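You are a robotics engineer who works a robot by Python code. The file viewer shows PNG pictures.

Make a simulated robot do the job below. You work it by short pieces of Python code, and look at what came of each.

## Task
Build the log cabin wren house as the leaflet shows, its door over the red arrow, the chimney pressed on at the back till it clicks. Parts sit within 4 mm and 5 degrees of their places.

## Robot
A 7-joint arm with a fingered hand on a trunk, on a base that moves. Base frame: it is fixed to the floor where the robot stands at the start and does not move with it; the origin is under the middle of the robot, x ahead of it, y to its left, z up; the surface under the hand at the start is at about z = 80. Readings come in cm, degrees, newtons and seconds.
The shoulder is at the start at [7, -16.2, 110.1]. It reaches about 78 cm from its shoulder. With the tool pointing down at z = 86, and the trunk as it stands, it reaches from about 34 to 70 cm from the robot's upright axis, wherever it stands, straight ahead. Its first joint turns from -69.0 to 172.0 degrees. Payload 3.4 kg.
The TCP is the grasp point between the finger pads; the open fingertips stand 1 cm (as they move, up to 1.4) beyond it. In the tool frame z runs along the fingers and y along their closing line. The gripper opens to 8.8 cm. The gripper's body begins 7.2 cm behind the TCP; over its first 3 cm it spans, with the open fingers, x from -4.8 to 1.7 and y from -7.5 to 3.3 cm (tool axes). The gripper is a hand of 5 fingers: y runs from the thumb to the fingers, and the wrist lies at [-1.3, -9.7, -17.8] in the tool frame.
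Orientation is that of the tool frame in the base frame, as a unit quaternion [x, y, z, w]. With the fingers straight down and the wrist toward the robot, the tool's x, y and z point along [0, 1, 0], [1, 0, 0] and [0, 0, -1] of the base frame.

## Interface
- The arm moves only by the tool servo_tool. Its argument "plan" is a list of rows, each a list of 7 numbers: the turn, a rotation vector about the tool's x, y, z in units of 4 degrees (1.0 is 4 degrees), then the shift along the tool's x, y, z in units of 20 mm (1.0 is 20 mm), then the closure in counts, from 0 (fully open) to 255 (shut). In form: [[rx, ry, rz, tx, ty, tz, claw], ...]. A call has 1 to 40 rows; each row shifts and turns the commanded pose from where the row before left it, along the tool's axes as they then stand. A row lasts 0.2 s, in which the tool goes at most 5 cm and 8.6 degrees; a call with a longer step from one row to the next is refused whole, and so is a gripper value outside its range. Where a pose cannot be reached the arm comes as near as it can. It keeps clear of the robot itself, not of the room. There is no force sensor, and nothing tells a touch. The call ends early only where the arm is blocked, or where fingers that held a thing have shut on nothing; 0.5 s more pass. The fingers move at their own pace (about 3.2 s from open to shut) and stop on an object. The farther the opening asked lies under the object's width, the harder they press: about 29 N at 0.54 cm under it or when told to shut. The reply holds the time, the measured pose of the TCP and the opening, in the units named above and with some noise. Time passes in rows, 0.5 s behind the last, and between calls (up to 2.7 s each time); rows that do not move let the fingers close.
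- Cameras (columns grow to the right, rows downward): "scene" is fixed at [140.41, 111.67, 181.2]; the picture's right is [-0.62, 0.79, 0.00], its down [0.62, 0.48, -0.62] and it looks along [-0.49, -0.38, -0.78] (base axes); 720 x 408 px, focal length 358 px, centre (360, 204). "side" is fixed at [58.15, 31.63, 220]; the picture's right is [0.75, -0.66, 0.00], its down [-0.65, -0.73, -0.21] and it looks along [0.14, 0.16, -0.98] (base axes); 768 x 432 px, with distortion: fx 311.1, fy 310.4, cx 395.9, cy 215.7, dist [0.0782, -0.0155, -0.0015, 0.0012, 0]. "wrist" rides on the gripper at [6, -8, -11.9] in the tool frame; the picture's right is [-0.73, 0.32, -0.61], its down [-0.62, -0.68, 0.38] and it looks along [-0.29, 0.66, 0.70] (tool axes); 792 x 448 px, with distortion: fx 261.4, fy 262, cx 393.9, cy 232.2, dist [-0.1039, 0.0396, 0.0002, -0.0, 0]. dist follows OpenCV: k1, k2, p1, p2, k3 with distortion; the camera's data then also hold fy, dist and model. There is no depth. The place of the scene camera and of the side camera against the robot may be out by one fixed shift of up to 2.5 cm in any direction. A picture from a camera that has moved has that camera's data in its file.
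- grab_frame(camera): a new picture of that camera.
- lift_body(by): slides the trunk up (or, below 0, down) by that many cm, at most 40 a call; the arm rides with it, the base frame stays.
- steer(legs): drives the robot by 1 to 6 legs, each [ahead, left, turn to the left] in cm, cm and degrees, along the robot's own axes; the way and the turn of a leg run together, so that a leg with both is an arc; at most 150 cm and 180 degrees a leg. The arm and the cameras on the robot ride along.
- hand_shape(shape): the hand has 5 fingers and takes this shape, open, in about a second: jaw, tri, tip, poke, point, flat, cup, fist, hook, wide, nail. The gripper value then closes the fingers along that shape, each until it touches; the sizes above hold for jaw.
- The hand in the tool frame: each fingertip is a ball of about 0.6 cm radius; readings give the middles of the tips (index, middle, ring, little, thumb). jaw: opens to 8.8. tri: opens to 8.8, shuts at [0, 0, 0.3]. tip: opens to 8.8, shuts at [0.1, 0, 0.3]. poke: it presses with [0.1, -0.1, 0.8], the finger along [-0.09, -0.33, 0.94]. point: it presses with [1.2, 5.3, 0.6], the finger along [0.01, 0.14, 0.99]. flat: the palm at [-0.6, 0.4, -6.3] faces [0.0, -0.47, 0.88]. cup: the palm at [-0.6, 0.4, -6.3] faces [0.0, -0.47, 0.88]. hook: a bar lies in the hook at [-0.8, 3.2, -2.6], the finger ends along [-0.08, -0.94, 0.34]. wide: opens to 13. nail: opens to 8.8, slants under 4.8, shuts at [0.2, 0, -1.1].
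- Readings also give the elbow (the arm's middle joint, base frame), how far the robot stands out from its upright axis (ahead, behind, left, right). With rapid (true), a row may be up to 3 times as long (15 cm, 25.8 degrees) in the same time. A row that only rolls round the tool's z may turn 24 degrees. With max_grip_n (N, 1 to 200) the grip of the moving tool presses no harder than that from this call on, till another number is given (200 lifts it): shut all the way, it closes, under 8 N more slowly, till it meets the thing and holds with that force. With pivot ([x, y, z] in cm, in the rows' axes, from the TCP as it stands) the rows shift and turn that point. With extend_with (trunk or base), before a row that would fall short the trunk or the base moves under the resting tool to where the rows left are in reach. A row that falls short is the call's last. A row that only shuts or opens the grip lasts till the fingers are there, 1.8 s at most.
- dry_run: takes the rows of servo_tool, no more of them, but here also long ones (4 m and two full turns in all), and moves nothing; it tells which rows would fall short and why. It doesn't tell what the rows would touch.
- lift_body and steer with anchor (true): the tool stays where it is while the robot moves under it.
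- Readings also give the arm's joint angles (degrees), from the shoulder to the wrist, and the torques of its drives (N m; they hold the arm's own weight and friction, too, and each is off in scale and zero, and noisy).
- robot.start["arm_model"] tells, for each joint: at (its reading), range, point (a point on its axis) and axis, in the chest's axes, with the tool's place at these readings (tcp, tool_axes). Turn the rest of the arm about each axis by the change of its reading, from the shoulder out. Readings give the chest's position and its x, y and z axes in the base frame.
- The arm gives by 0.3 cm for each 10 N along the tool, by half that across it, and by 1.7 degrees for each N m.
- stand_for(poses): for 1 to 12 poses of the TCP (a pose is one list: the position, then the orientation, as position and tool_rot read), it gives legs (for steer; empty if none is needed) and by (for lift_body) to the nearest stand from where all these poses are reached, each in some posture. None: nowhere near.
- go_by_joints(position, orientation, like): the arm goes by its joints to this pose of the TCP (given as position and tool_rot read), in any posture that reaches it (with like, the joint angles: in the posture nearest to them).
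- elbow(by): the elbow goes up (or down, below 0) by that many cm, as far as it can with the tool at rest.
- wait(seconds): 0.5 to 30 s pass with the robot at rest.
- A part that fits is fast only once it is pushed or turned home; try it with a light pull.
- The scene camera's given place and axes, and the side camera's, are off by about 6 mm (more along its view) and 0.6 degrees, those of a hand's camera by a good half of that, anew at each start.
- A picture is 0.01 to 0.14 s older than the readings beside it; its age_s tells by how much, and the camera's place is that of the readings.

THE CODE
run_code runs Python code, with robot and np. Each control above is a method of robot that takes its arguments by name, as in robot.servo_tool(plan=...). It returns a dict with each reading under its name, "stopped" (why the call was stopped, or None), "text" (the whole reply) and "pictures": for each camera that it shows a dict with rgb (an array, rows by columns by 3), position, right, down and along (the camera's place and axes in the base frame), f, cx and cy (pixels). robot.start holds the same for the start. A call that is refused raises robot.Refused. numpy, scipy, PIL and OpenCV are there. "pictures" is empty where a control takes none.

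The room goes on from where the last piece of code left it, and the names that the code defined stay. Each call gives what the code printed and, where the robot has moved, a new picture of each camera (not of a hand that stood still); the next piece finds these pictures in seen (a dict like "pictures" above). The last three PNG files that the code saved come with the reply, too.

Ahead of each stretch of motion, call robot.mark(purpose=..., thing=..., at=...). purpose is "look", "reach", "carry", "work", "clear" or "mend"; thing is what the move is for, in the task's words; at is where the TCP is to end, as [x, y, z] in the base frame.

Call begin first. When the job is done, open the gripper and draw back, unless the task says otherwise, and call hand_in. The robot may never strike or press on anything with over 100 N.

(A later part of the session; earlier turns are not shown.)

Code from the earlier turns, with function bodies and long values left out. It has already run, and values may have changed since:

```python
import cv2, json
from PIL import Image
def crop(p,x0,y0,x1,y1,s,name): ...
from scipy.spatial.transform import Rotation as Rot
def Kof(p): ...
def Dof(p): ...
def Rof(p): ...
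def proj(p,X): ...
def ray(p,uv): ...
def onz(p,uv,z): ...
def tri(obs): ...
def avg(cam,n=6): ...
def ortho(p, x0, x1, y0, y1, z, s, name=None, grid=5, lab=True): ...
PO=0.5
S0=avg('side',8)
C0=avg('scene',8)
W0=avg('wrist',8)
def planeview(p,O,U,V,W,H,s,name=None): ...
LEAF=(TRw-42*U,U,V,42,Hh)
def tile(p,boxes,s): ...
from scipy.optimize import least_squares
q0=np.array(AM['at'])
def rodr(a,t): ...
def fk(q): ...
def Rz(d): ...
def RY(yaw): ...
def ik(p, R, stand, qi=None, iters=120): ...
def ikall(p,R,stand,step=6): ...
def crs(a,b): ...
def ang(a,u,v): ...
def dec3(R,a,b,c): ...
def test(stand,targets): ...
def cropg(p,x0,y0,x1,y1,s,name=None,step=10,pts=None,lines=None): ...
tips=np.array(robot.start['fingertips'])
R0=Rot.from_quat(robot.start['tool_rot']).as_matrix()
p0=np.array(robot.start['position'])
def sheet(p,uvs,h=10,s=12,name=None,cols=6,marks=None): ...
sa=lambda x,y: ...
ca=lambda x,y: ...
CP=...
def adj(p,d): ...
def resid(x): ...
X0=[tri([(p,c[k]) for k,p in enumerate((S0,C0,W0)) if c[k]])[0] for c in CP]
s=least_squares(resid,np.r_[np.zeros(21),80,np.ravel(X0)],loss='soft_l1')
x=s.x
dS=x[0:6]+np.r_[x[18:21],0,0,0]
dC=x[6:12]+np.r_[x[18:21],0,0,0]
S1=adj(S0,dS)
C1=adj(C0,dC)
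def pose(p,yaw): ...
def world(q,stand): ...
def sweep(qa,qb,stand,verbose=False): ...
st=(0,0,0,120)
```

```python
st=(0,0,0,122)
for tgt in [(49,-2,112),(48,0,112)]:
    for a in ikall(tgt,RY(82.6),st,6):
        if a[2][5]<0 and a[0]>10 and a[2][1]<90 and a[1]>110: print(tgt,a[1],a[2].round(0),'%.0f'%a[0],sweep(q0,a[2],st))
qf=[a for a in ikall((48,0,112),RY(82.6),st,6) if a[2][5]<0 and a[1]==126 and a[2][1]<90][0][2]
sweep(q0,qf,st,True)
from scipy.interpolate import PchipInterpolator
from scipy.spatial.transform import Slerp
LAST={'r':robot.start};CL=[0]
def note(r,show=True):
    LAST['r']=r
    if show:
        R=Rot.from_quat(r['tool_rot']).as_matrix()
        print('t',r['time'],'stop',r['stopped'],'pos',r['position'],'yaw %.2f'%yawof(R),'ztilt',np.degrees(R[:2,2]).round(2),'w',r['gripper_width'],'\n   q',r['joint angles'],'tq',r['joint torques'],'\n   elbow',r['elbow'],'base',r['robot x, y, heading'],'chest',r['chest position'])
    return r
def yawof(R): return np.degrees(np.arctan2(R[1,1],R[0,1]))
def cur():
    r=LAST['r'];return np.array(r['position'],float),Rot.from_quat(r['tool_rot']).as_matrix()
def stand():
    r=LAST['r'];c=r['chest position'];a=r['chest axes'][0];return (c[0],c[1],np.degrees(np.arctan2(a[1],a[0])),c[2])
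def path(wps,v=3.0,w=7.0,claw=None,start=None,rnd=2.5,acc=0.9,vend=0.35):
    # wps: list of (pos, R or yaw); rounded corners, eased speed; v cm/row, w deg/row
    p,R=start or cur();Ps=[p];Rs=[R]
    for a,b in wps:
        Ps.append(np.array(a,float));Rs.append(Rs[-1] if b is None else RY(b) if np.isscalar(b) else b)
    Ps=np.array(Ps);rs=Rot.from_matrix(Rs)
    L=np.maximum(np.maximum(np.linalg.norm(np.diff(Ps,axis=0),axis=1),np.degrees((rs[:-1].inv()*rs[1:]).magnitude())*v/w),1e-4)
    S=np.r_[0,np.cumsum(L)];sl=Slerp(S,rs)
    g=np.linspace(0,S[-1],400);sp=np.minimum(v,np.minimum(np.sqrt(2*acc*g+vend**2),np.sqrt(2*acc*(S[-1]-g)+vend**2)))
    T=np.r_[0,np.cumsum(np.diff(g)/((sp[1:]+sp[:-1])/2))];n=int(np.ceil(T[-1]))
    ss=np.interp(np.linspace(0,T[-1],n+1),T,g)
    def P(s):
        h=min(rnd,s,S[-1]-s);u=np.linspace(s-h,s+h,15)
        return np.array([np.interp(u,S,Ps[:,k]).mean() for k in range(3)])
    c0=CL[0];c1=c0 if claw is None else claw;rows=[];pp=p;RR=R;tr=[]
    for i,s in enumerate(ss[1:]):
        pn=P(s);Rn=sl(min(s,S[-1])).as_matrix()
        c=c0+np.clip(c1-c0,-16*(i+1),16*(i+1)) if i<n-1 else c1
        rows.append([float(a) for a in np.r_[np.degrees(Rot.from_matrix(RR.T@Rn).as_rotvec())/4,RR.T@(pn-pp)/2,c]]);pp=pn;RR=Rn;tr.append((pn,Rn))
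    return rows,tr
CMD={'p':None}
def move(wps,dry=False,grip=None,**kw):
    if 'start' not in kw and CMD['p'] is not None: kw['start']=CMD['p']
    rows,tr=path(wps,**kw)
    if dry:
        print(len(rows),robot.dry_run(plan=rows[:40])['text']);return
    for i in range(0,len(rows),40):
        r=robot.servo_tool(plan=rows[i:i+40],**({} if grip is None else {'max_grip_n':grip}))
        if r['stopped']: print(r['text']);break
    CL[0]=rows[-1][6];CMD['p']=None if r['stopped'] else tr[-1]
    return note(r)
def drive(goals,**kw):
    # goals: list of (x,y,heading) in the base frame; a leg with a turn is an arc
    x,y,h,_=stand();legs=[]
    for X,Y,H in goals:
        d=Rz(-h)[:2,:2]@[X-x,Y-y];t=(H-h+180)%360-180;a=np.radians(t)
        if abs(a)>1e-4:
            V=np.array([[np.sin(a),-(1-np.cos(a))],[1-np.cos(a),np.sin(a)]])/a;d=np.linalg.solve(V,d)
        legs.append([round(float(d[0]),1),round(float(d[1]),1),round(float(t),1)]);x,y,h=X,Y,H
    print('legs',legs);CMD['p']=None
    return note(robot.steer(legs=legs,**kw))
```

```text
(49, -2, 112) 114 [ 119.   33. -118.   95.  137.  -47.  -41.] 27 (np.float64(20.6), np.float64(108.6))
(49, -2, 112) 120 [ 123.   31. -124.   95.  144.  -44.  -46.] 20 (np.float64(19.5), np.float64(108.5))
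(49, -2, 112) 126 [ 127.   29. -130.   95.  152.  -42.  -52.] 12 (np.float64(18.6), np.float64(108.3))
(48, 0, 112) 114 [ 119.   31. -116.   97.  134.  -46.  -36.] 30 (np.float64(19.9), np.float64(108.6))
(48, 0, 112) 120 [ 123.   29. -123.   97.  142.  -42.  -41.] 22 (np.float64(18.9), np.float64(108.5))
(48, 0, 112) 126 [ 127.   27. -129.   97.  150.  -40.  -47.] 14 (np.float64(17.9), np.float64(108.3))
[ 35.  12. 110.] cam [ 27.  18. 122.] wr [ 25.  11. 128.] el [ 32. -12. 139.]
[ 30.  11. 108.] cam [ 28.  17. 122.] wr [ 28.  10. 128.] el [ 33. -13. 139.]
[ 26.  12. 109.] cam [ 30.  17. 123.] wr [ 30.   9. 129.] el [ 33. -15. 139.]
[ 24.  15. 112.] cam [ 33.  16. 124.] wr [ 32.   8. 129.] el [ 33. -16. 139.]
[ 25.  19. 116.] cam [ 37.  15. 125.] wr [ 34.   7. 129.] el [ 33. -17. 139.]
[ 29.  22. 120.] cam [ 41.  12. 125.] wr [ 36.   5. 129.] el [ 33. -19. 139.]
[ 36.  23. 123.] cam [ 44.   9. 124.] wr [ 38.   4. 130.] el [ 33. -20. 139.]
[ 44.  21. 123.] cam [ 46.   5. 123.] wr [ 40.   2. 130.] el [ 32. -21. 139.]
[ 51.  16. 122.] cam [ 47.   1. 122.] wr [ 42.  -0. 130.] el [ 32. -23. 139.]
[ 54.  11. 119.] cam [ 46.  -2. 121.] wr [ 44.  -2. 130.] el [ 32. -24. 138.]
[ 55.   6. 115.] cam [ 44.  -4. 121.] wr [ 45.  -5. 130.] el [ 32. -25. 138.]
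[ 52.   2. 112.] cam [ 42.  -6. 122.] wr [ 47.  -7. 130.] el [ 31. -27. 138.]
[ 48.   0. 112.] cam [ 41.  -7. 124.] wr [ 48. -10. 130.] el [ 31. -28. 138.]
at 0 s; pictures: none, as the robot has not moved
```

```python
robot.mark(purpose='reach',thing='long log',at=[69.6,0.1,81.5])
note(robot.lift_body(by=12))
pz=pose((48,0,112),82.6)
try:
    r=note(robot.go_by_joints(position=pz[:3],orientation=pz[3:],like=[125.,28.,-126.,97.,146.,-41.,-44.]))
    if not r['stopped']:
        W1=avg('wrist',4)
        r=drive([(16,6,0)]);print(r['text'])
except robot.Refused as e: print('refused',e)
```

```text
t 2.0 stop None pos [35.17, 11.99, 110.34] yaw 0.00 ztilt [-0.16  0.  ] w 8.75 
   q [125.1, -2.8, -102.0, 121.3, -97.8, 80.9, -55.1] tq [11.43, 3.08, 5.95, -1.66, -0.49, 0.34, -0.11] 
   elbow [32.77, -11.69, 139.33] base [-0.26, 0.31, 0.2] chest [0.01, -0.14, 122.03]
t 7.6 stop None pos [48.06, 0.08, 112.02] yaw 82.78 ztilt [-0.22  0.13] w 8.76 
   q [121.3, 29.9, -120.4, 97.0, 139.2, -43.1, -39.0] tq [14.74, -1.11, 7.35, -1.81, 0.1, 0.43, -0.03] 
   elbow [31.79, -29.27, 135.32] base [-0.26, 0.31, 0.2] chest [0.06, -0.13, 122.06]
legs [[15.9, 6.1, 0.0]]
t 9.7 stop None pos [63.94, 5.88, 112.1] yaw 82.89 ztilt [-0.22  0.13] w 8.76 
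   q [121.3, 30.0, -120.4, 97.1, 139.2, -43.2, -39.0] tq [14.2, -0.75, 7.16, -1.96, 0.11, 0.38, -0.09] 
   elbow [47.63, -23.55, 135.49] base [16.07, 5.64, 0.0] chest [16.07, 5.8, 122.1]
time: 9.7
position: [63.94, 5.88, 112.1]
tool_rot: [0.062, 0.998, 0.001, -0.002]
gripper_width: 8.76
shape: jaw
fingertips: [[0.51, 4.97, 0.19], [-0.84, 5.09, 0.27], [-2.29, 5.03, 0.01], [-3.59, 4.8, -1.65], [-0.03, -5.08, 0.13]]
joint angles: [121.3, 30.0, -120.4, 97.1, 139.2, -43.2, -39.0]
joint torques: [14.2, -0.75, 7.16, -1.96, 0.11, 0.38, -0.09]
elbow: [47.63, -23.55, 135.49]
trunk travel left (down, up): [-70.7, 23.3]
robot x, y, heading: [16.07, 5.64, 0.0]
stands out: [53.5, 26.1, 26.1, 37.1]
chest position: [16.07, 5.8, 122.1]
chest axes: [[1.0, 0.0001, -0.0006], [-0.0001, 1.0, 0.0015], [0.0006, -0.0015, 1.0]]
at 10 s; pictures: scene, wrist, side
```

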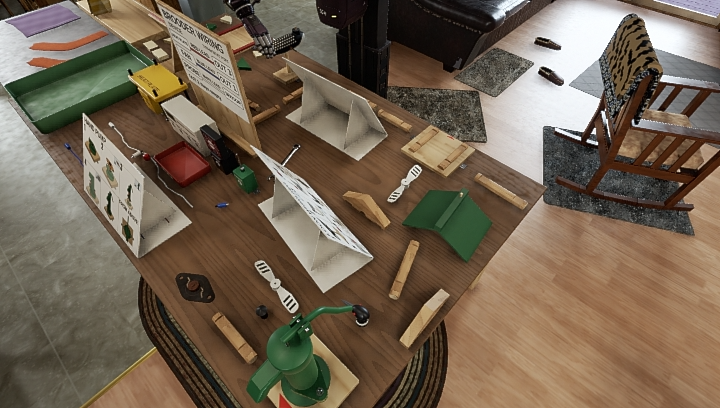

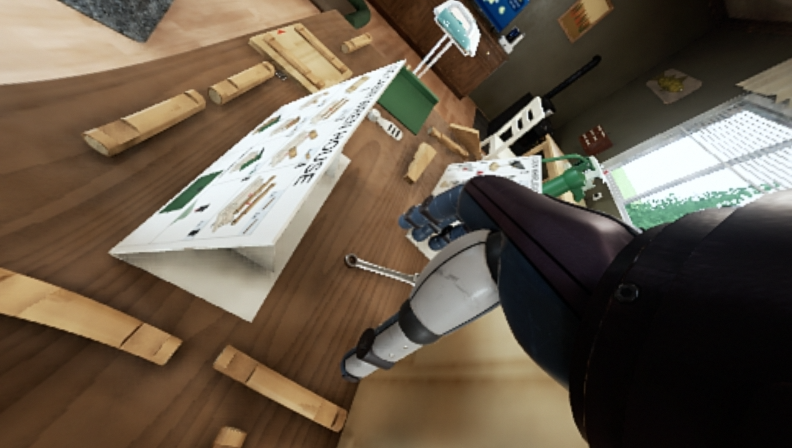

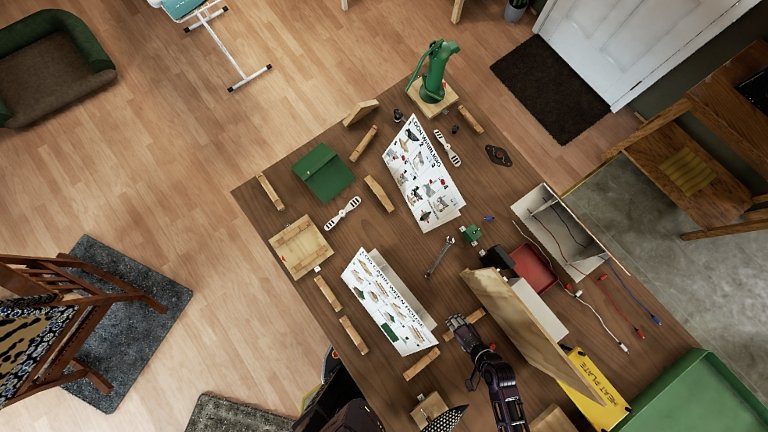

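```python
W2=avg('wrist',6);R2=LAST['r']
print(W2['position'],cur()[0]+cur()[1]@[6,-8,-11.9], cur()[1].T@(W2['position']-cur()[0]), R0.T@(W0['position']-p0))
print((Rof(W2)@cur()[1]*1000).round(1),(Rof(W0)@R0*1000).round(1))
Image.fromarray(cv2.resize(W1['rgb'],None,fx=2,fy=2,interpolation=cv2.INTER_CUBIC)).save('a.png')
Image.fromarray(np.hstack([ortho(W,35,84,-10,10,82.3,25,None,2) for W in (W1,W2,S1)])).save('b.png')
cropg(W2,60,10,390,180,5,'c.png',20)
```

```text
[ 57.17  -1.23 123.9 ] [ 57.04  -1.34 124.01] [  5.89  -7.87 -11.79] [  5.96  -7.93 -11.71]
[[-726.5  319.7 -608.2]
 [-622.3 -681.6  385. ]
 [-291.5  658.2  694.1]] [[-726.4  322.3 -607. ]
 [-623.3 -681.1  384.2]
 [-289.6  657.5  695.6]]
at 10 s; pictures: a.png, b.png, c.png
```

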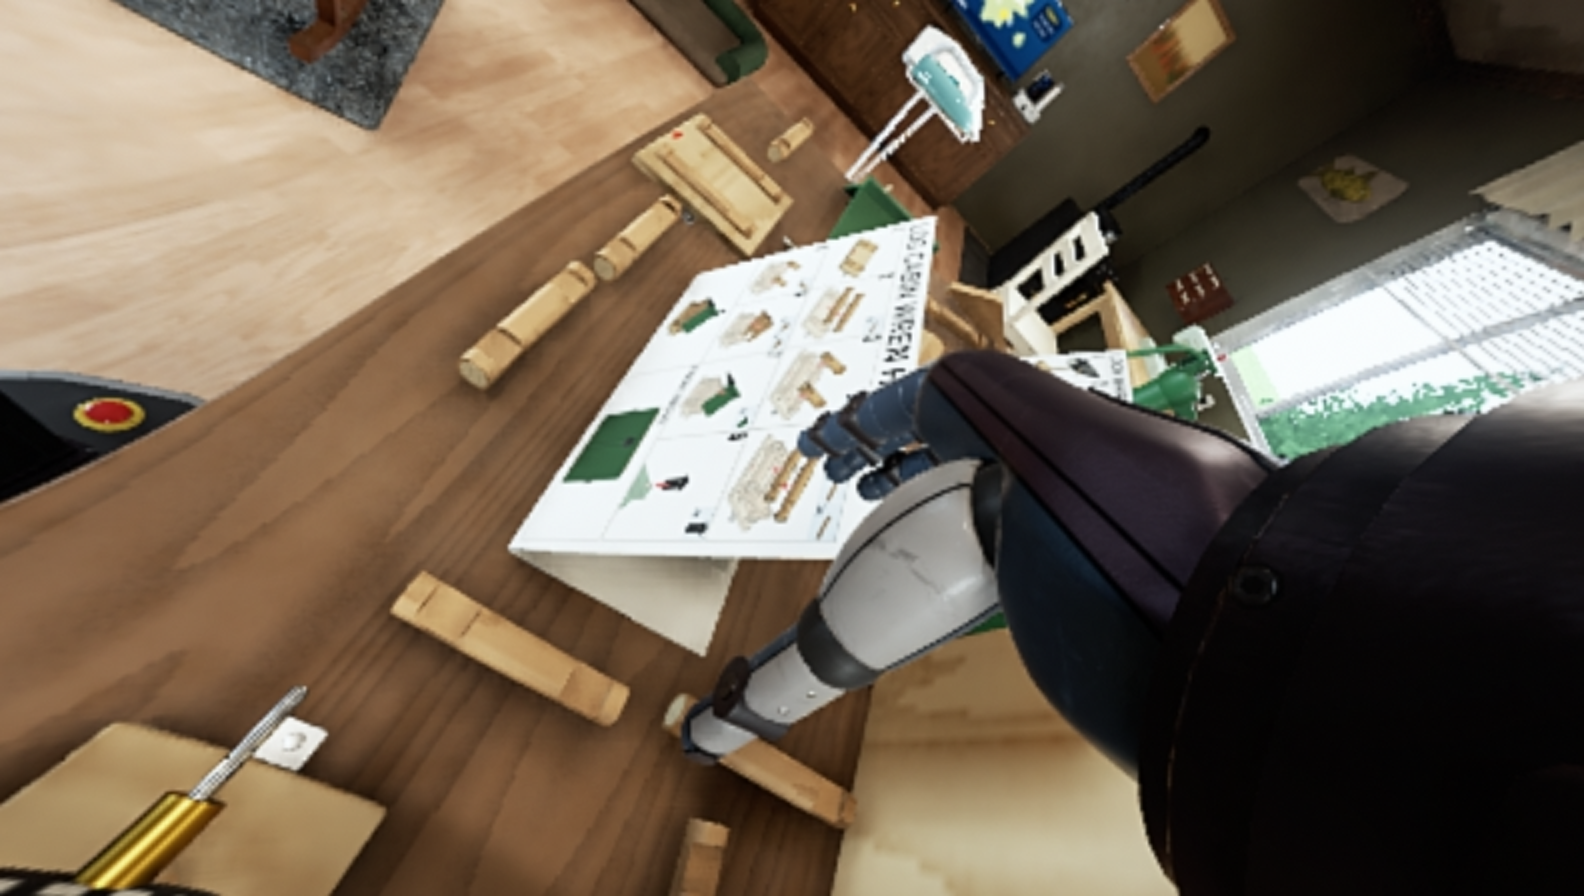

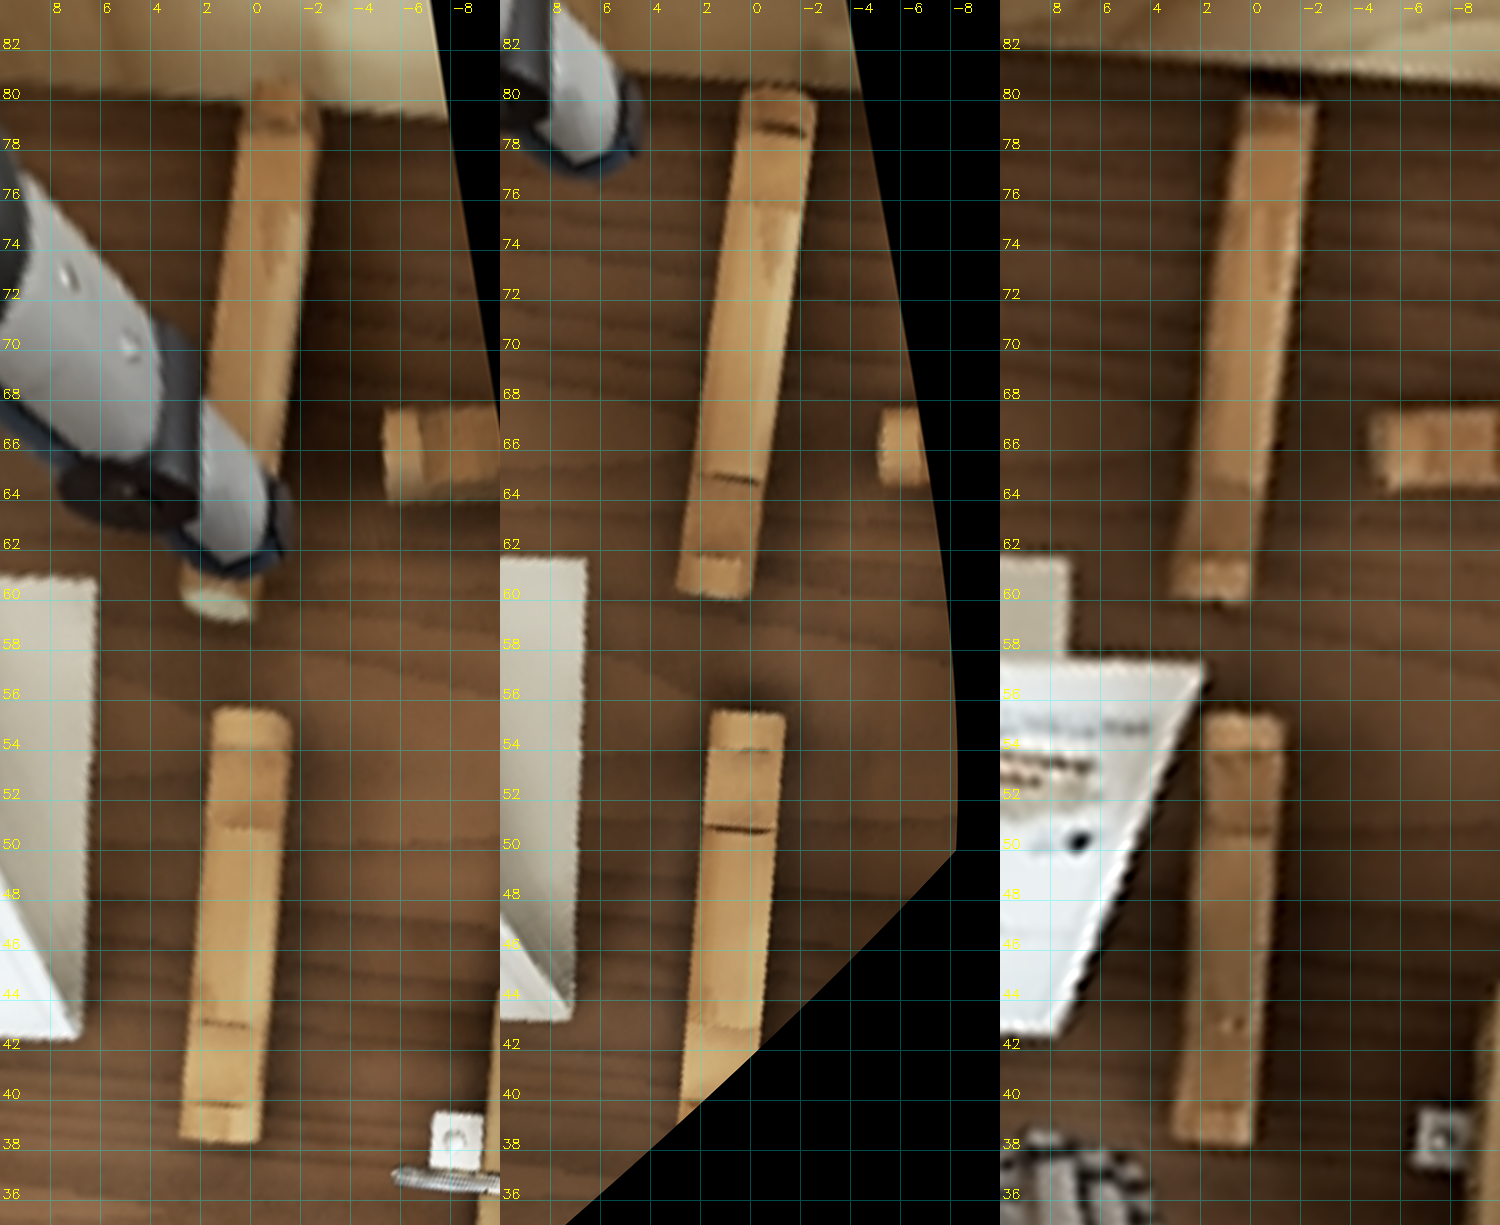

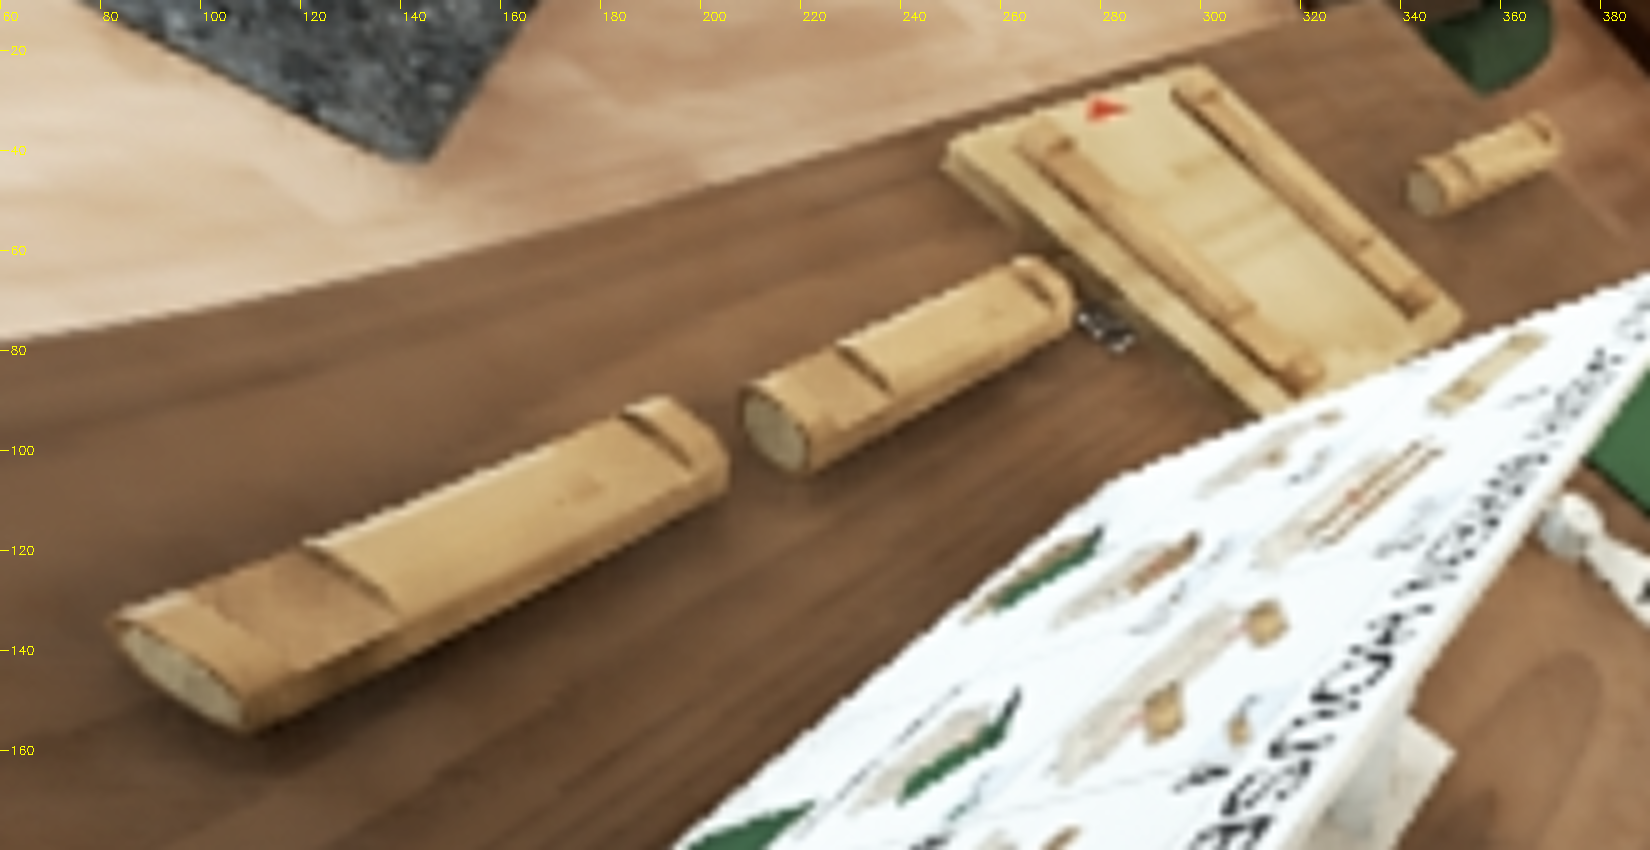

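```python
def gpos(c,yaw,z,off=0.4):
    p=np.r_[c[0],c[1],z]+RY(yaw)[:,0]*off;return p
wp=[(gpos((69.0,.4),82.5,100),82.5),(gpos((70.25,.17),82.5,86.5),82.5)]
move(wp,dry=True,claw=90)
move(wp,claw=90);print(LAST['r']['fingertips'])
W3=avg('wrist',6);R3=LAST['r']
print(CMD['p'][0],cur()[1].T@(W3['position']-cur()[0]))
cropg(W3,60,150,480,448,4,'a.png',20)
```

```text
12 every row is in reach
fingertips at the last pose, as now bent (base frame): [[70.1, 5.2, 86.2], [71.5, 5.1, 86.1], [72.9, 4.9, 86.4], [74.2, 4.5, 88.0], [69.3, -4.7, 86.3]]
t 12.5 stop None pos [70.01, 0.29, 86.37] yaw 82.32 ztilt [-0.11  0.01] w 5.71 
   q [82.1, 27.8, -116.1, 69.2, 134.3, -37.1, -68.2] tq [16.76, 0.37, 6.78, -0.03, 0.15, 0.25, -0.07] 
   elbow [51.15, -22.46, 117.46] base [16.07, 5.65, 0.0] chest [16.03, 5.71, 122.4]
[[0.57, 3.41, 0.42], [-0.88, 3.38, 0.25], [-2.3, 3.56, 0.11], [-3.55, 3.6, -1.11], [0.01, -3.62, 0.18]]
[69.85  0.22 86.5 ] [  5.92  -7.9  -11.9 ]
at 13 s; pictures: scene, wrist, side, a.png
```

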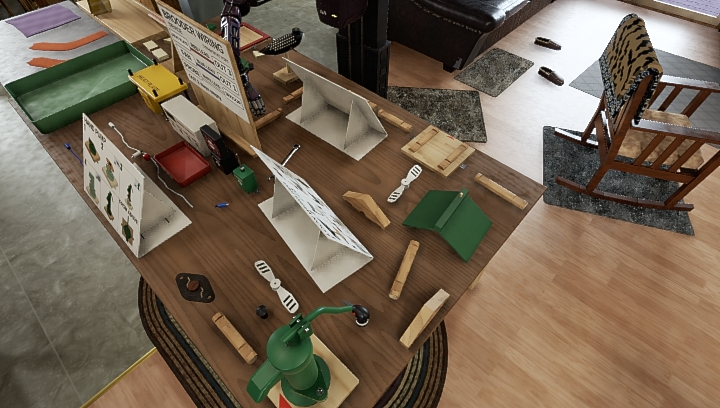

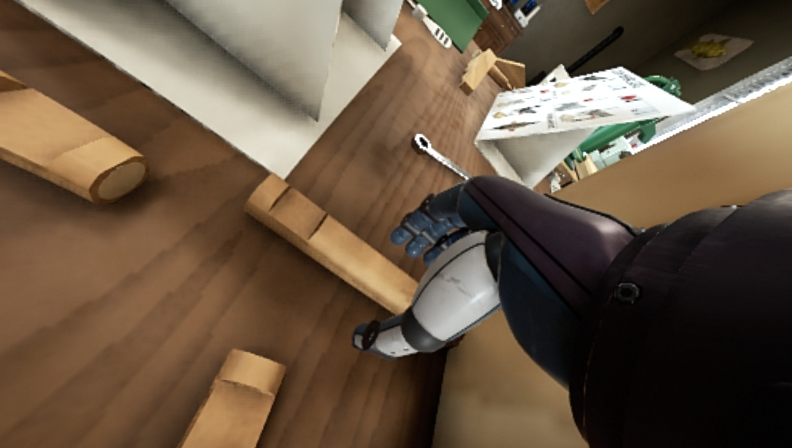

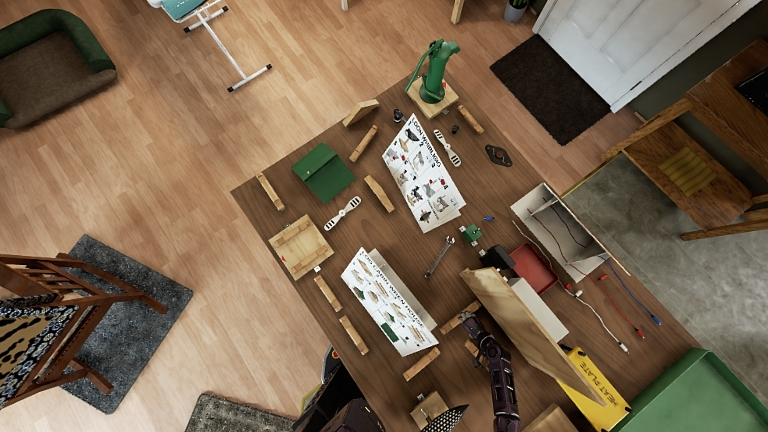

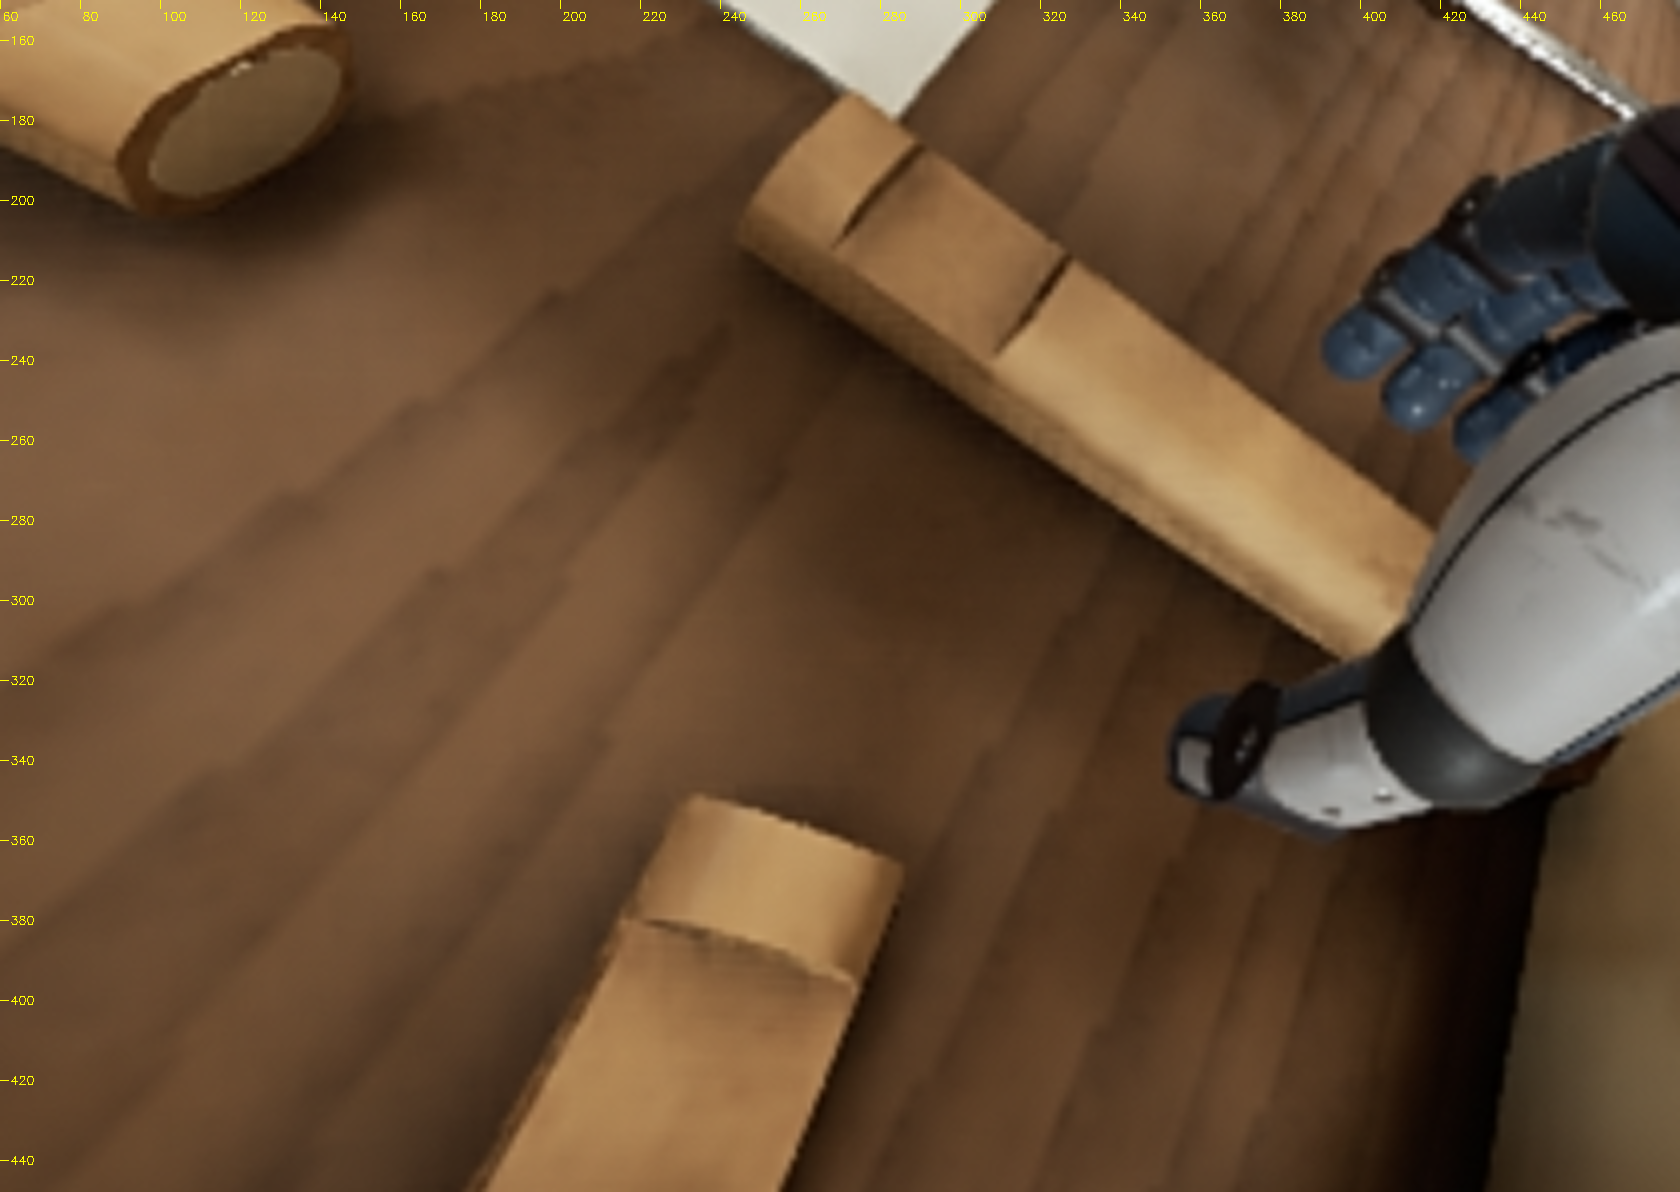

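```python
a=Rz(-4)
im=planeview(W3,np.array([55.45,0.1,81.3])-2.5*a[:,1]+[0,0,2.5],a[:,1],(0,0,-1),5,5,160)
for k in range(11):
    cv2.line(im,(k*80,0),(k*80,800),(0,200,200),1);cv2.line(im,(0,k*80),(800,k*80),(0,200,200),1)
a=Rz(-4.5+90)
im2=planeview(W2,np.array([32.4,18.5,81.3])+2.5*a[:,1]+[0,0,2.5],-a[:,1],(0,0,-1),5,5,160)
for k in range(11):
    cv2.line(im2,(k*80,0),(k*80,800),(0,200,200),1);cv2.line(im2,(0,k*80),(800,k*80),(0,200,200),1)
Image.fromarray((255*(np.hstack([im,im2])/255.)**.7).astype(np.uint8)).save('a.png')
planeview(W1,*LEAF,36,'b.png')
```

```text
at 13 s; pictures: a.png, b.png
```

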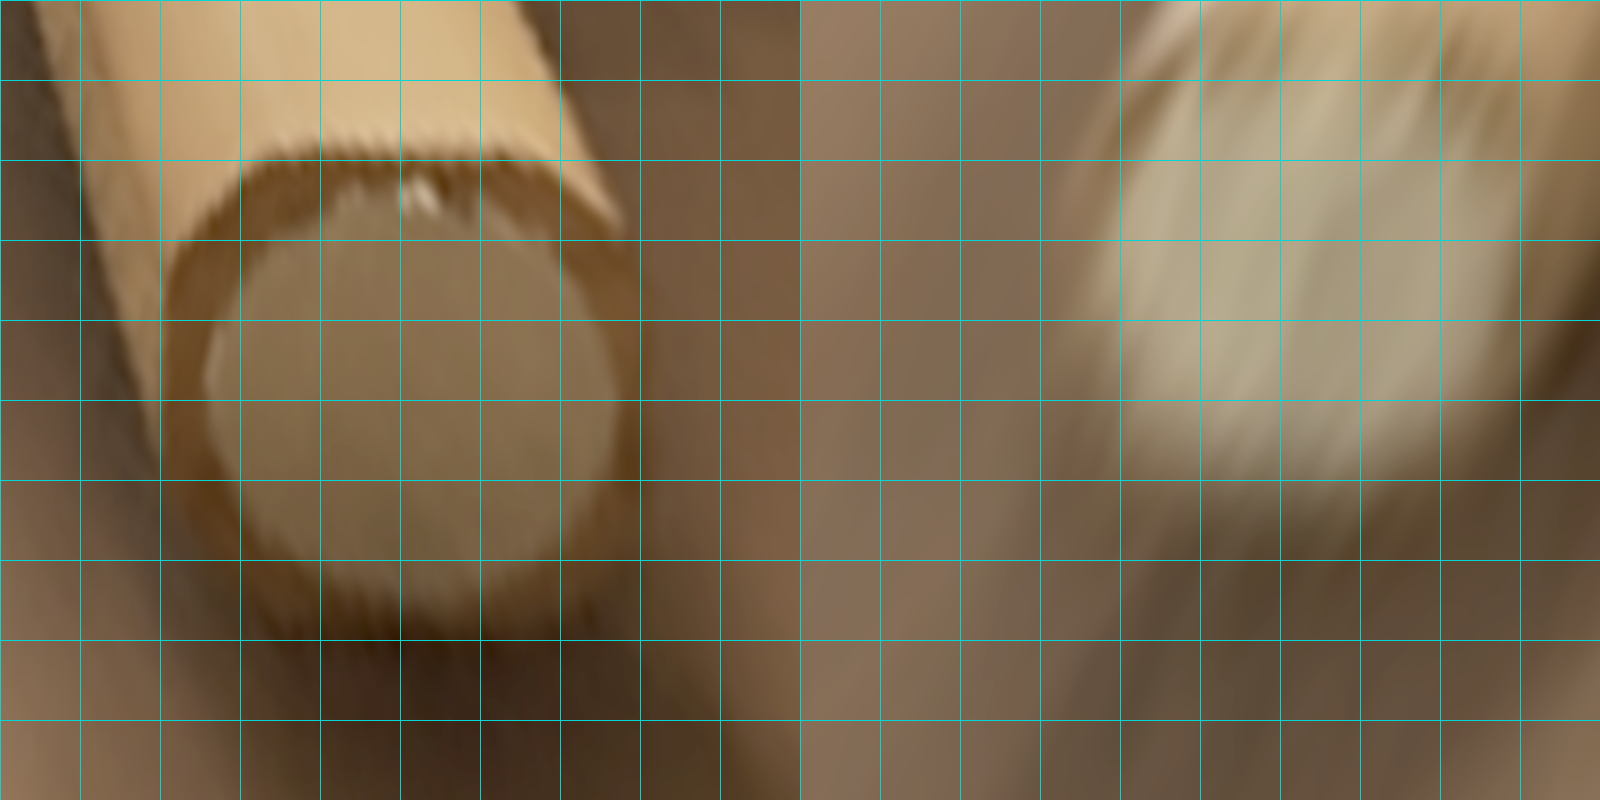

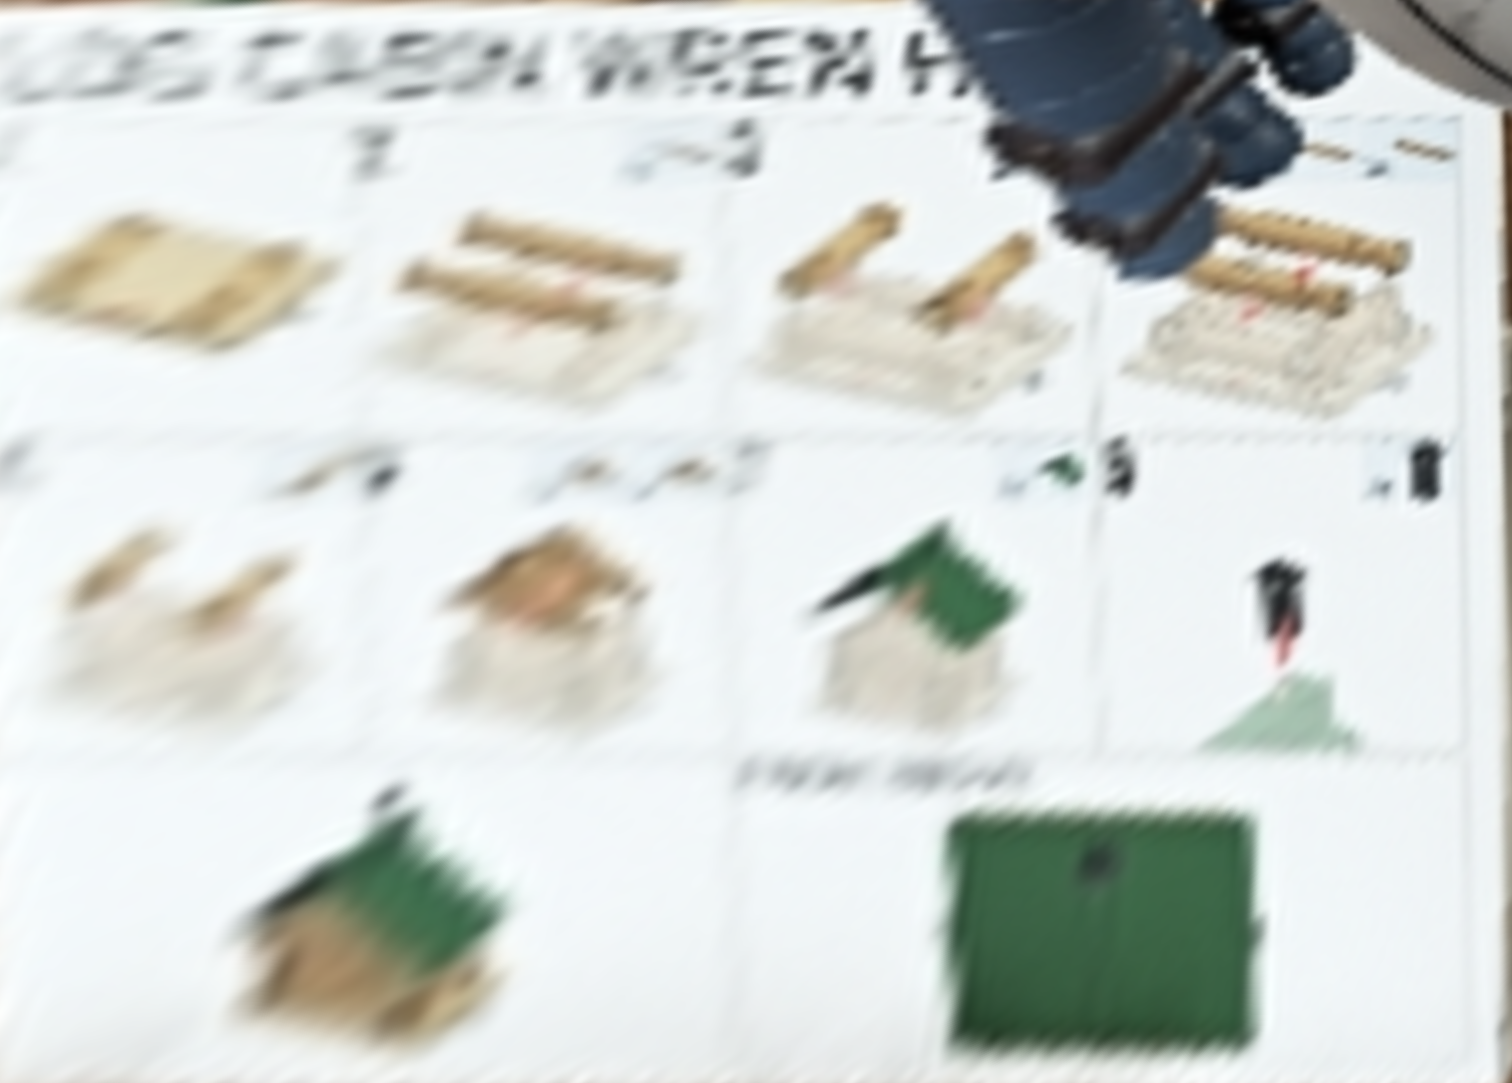

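```python
from scipy.spatial import ConvexHull
from scipy.ndimage import map_coordinates, gaussian_filter
class Model:
    def __init__(s,pieces,ds=0.2,crease=60):
        s.eq=[];s.V=[np.array(v,float) for v in pieces];E=[]
        for V in s.V:
            eq=np.unique(ConvexHull(V).equations.round(6),axis=0);s.eq.append(eq)
            on=np.abs(V@eq[:,:3].T+eq[:,3])<1e-4
            for i in range(len(eq)):
                for j in range(i):
                    k=np.where(on[:,i]&on[:,j])[0]
                    if len(k)>=2:
                        d=np.cross(eq[i,:3],eq[j,:3]);t=V[k]@d;a,b=V[k[t.argmin()]],V[k[t.argmax()]];L=np.linalg.norm(b-a)
                        if L<1e-3: continue
                        n=max(1,int(round(L/ds)))
                        for u in (np.arange(n)+.5)/n: E.append(np.r_[a+u*(b-a),(b-a)/L,eq[i,:3],eq[j,:3],len(s.eq)-1])
        E=np.array(E);keep=np.ones(len(E),bool)
        for k,eq in enumerate(s.eq):   # drop edges lying on another piece
            ins=((E[:,:3]@eq[:,:3].T+eq[:,3])<1e-3).all(1)&(E[:,12]!=k);keep&=~ins
        E=E[keep];s.P,s.T,s.N1,s.N2=E[:,:3],E[:,3:6],E[:,6:9],E[:,9:12]
        s.sharp=(s.N1*s.N2).sum(1)<np.cos(np.radians(crease))
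    def hit(s,P,c,eps=0.01):
        D=c-P;h=np.zeros(len(P),bool)
        for eq in s.eq:
            a=P@eq[:,:3].T+eq[:,3]+eps;b=D@eq[:,:3].T;b=np.where(np.abs(b)<1e-9,1e-9,b);t=-a/b
            lo=np.maximum(np.where(b<0,t,-1e9).max(1),0);hi=np.minimum(np.where(b>0,t,1e9).min(1),1);h|=lo<hi
        return h
    def vis(s,c):
        D=c-s.P;f1=(D*s.N1).sum(1)>0;f2=(D*s.N2).sum(1)>0
        k=np.where((f1^f2)|(f1&f2&s.sharp))[0]
        return k[~s.hit(s.P[k],c)]
def prism(sec,x0,x1): return [(x,y,z) for x in (x0,x1) for y,z in sec]
def logpieces(sp,nw=3.2,ov=1.5,half=False,door=0):
    L=sp/2+nw/2+ov;ps=[prism([(-1.5,0 if half else -.75),(1.5,0 if half else -.75),(1.5,.75),(-1.5,.75)],-L,L)]
    for sg in ((1,) if half else (1,-1)):
        sec=[(-1.5,.75*sg),(1.5,.75*sg),(.75,1.5*sg),(-.75,1.5*sg)];m=sp/2-nw/2
        for a,b in [(-L,-L+ov),(L-ov,L)]+([(-m,-door/2),(door/2,m)] if door and sg>0 else [(-m,m)]): ps.append(prism(sec,a,b))
    return [np.array(p,float) for p in ps]
LONG=Model(logpieces(14));SHORT=Model(logpieces(11));DOOR=Model(logpieces(14,door=2.8))
def PR(x): return np.array(x[:3],float),Rot.from_euler('ZYX',x[3:6],degrees=True).as_matrix()   # x,y,z,yaw,pitch,roll
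def XR(p,R): return np.r_[p,Rot.from_matrix(R).as_euler('ZYX',degrees=True)]
def handmask(p):
    if p['rgb'].shape[1]!=792: return np.zeros(p['rgb'].shape[:2],bool)
    im=cv2.GaussianBlur(p['rgb'],(0,0),1).astype(float);r,g,b=im.transpose(2,0,1)
    zone=np.zeros(r.shape,np.uint8);cv2.fillPoly(zone,[np.array([(335,390),(335,300),(360,230),(400,195),(470,168),(520,175),(640,222),(792,180),(792,448),(560,448),(500,330),(430,370)])],1)
    m=(zone>0)&(((b>.72*r)&(g<1.15*b+6))|(im.max(2)<38))
    m=cv2.morphologyEx(m.astype(np.uint8),cv2.MORPH_CLOSE,np.ones((5,5),np.uint8))
    cv2.fillPoly(m,[np.array([(412,300),(425,265),(460,235),(465,180),(500,175),(640,228),(792,185),(792,448),(570,448),(520,350),(498,300),(440,335)])],1)
    return cv2.dilate(m,np.ones((7,7),np.uint8))>0
def prep(p):
    if 'g' not in p:
        p['g']=gaussian_filter(np.log(p['rgb'].astype(float)+25),(.6,.6,0));p['m']=handmask(p)
    return p
def vispts(M,x,p,others=()):
    t,R=PR(x);c=np.array(p['position']);k=M.vis(R.T@(c-t));Pw=M.P[k]@R.T+t;ok=np.ones(len(k),bool)
    for M2,x2 in others:
        t2,R2=PR(x2);ok&=~M2.hit((Pw-t2)@R2,R2.T@(c-t2),-0.03)
    cc=(Pw-c)@Rof(p).T;uv=proj(p,Pw);H,W=p['rgb'].shape[:2]
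    ok&=(uv[:,0]>4)&(uv[:,0]<W-5)&(uv[:,1]>4)&(uv[:,1]<H-5)&(cc[:,2]>1)
    k=k[ok];uv=uv[ok];ok=~prep(p)['m'][uv[:,1].astype(int),uv[:,0].astype(int)]
    return k[ok],uv[ok]
def match(M,x,p,rad,others=()):
    k,uv=vispts(M,x,p,others);t,R=PR(x)
    if len(k)==0: return k,uv,uv,np.zeros(0)
    tg=proj(p,(M.P[k]+.05*M.T[k])@R.T+t)-uv;ln=np.linalg.norm(tg,axis=1);tg/=ln[:,None]+1e-9;n=np.c_[-tg[:,1],tg[:,0]]
    ds=np.arange(-rad-.5,rad+.51,.25);pr=0
    for o in (-1.5,0,1.5):
        Q=uv[:,None]+ds[None,:,None]*n[:,None]+o*tg[:,None]-PO
        pr=pr+np.stack([map_coordinates(p['g'][...,c],[Q[...,1],Q[...,0]],order=1,mode='nearest') for c in range(3)],-1)/3
    pr=np.exp(pr*.75);G=np.linalg.norm(pr[:,4:]-pr[:,:-4],axis=2)/pr.mean((1,2))[:,None];d=ds[2:-2]
    pk=np.zeros_like(G);pk[:,1:-1]=np.where((G[:,1:-1]>=G[:,2:])&(G[:,1:-1]>=G[:,:-2]),G[:,1:-1],0)
    j=(pk*np.exp(-.5*(d/(.7*rad))**2)).argmax(1);g=pk[np.arange(len(k)),j]
    w=np.clip((g-.03)/.12,0,1)*np.sqrt(np.clip(ln*4/3,0.05,1));ok=w>0
    return k[ok],(uv+d[j,None]*n)[ok],n[ok],w[ok]
def eres(M,x,p,m):
    k,q,n,w=m;t,R=PR(x)
    return ((proj(p,M.P[k]@R.T+t)-q)*n).sum(1)*w if len(k) else np.zeros(0)
def show(p,objs,name,box=None,s=None,pad=25):
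    pts=[vispts(M,x,p,[o for j,o in enumerate(objs) if j!=i])[1] for i,(M,x) in enumerate(objs)]
    a=np.vstack(pts)
    if box is None: box=(max(0,a[:,0].min()-pad),max(0,a[:,1].min()-pad),min(p['rgb'].shape[1],a[:,0].max()+pad),min(p['rgb'].shape[0],a[:,1].max()+pad))
    box=[int(b) for b in box]
    s=s or max(1,min(10,int(min(1600/(box[2]-box[0]),1250/(box[3]-box[1])))))
    c=cropg(p,*box,s,None,20 if s>3 else 50);cols=[(255,0,0),(0,0,255),(0,255,0),(255,0,255),(0,255,255)]
    for i,uv in enumerate(pts):
        for u in uv: cv2.circle(c,tuple(int(v) for v in (((u+.5-PO-box[:2])*s-.5)*16).round()),18,cols[i%5],-1,cv2.LINE_AA,4)
    if name: Image.fromarray(c).save(name)
    return c
def wadj(p,d):   # correction in the camera's own axes
    M=Rof(p);q=adj(prep(p),np.r_[M.T@d[:3],M.T@d[3:6]]);return q
OB={'A':[SHORT,[35.4,46.6,81.6,86,0,0]],'B':[SHORT,[33.2,27.2,81.6,85.8,0,0]],'C':[SHORT,[46.9,.65,81.6,-4.2,0,0]],'D':[LONG,[70.25,.2,81.6,-7.5,0,0]],'E':[DOOR,[66.3,-15.4,81.6,91.5,0,0]]}
def bundle(views,names,dW,zt,rads=(5,3,2,1.5),sp=.07,sr=.1):
    nv=len(views);x=np.r_[dW,zt,np.zeros(6*nv),np.ravel([np.array(OB[n][1])[[0,1,3]] for n in names])]
    def un(x):
        cams=[adj(wadj(v,x[:6]),x[7+6*i:13+6*i]) for i,v in enumerate(views)];o=x[7+6*nv:].reshape(-1,3)
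        return cams,[np.r_[a[0],a[1],x[6]+OZ.get(n,1.5),a[2],0,0] for a,n in zip(o,names)]
    xo=x[7+6*nv:].copy()
    for rad in rads:
        cams,xs=un(x);ms=[[match(OB[n][0],xx,c,rad) if n in v['use'] else None for n,xx in zip(names,xs)] for c,v in zip(cams,views)]
        def f(x):
            cams,xs=un(x);r=[]
            for c,mm in zip(cams,ms):
                for n,xx,m in zip(names,xs,mm):
                    if m is not None: e=eres(OB[n][0],xx,c,m);r.append(np.sign(e)*np.sqrt(np.log1p((e/.5)**2))*.5/.8)
            return np.concatenate(r+[x[:3]/.25,x[3:6]/.3,(x[7:7+6*nv].reshape(-1,6)/np.r_[[sp]*3,[sr]*3]).ravel(),(x[7+6*nv:]-xo)/2])
        s=least_squares(f,x,max_nfev=15);x=s.x
    sd=np.sqrt(np.diag(np.linalg.inv(s.jac.T@s.jac)))
    cams,xs=un(x);print('dW',x[:6],'zt %.2f'%x[6],'sd',sd[:7]);print(x[7:7+6*nv].reshape(-1,6))
    for n,xx in zip(names,xs): OB[n][1]=xx;print(n,xx)
    return x[:6],x[6],cams
OZ={}
W0['use']='B';W1['use']='ABCDE';W2['use']='ABCDE';W3['use']='CDE'
dW,ZT,cams=bundle([W0,W1,W2,W3],list('ABCDE'),np.zeros(6),80.1)
show(cams[3],[OB[n] for n in 'CDE'],'a.png');show(cams[2],[OB[n] for n in 'ABCDE'],'b.png');show(cams[0],[OB['B']],'c.png');
```

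```text
dW [-0.29  0.24 -0.38  0.16  0.09 -0.1 ] zt 79.60 sd [0.18 0.13 0.19 0.13 0.14 0.15 0.26]
[[-0.01  0.03 -0.02 -0.    0.01  0.02]
 [-0.06 -0.02  0.07  0.01  0.06 -0.01]
 [-0.    0.01  0.03  0.04  0.02 -0.04]
 [ 0.07 -0.02 -0.07 -0.03 -0.09  0.05]]
A [35.15 47.51 81.1  86.37  0.    0.  ]
B [32.82 27.25 81.1  85.81  0.    0.  ]
C [46.65  0.4  81.1  -4.46  0.    0.  ]
D [70.09 -0.17 81.1  -7.72  0.    0.  ]
E [ 66.52 -15.8   81.1   91.77   0.     0.  ]
at 13 s; pictures: a.png, b.png, c.png
```

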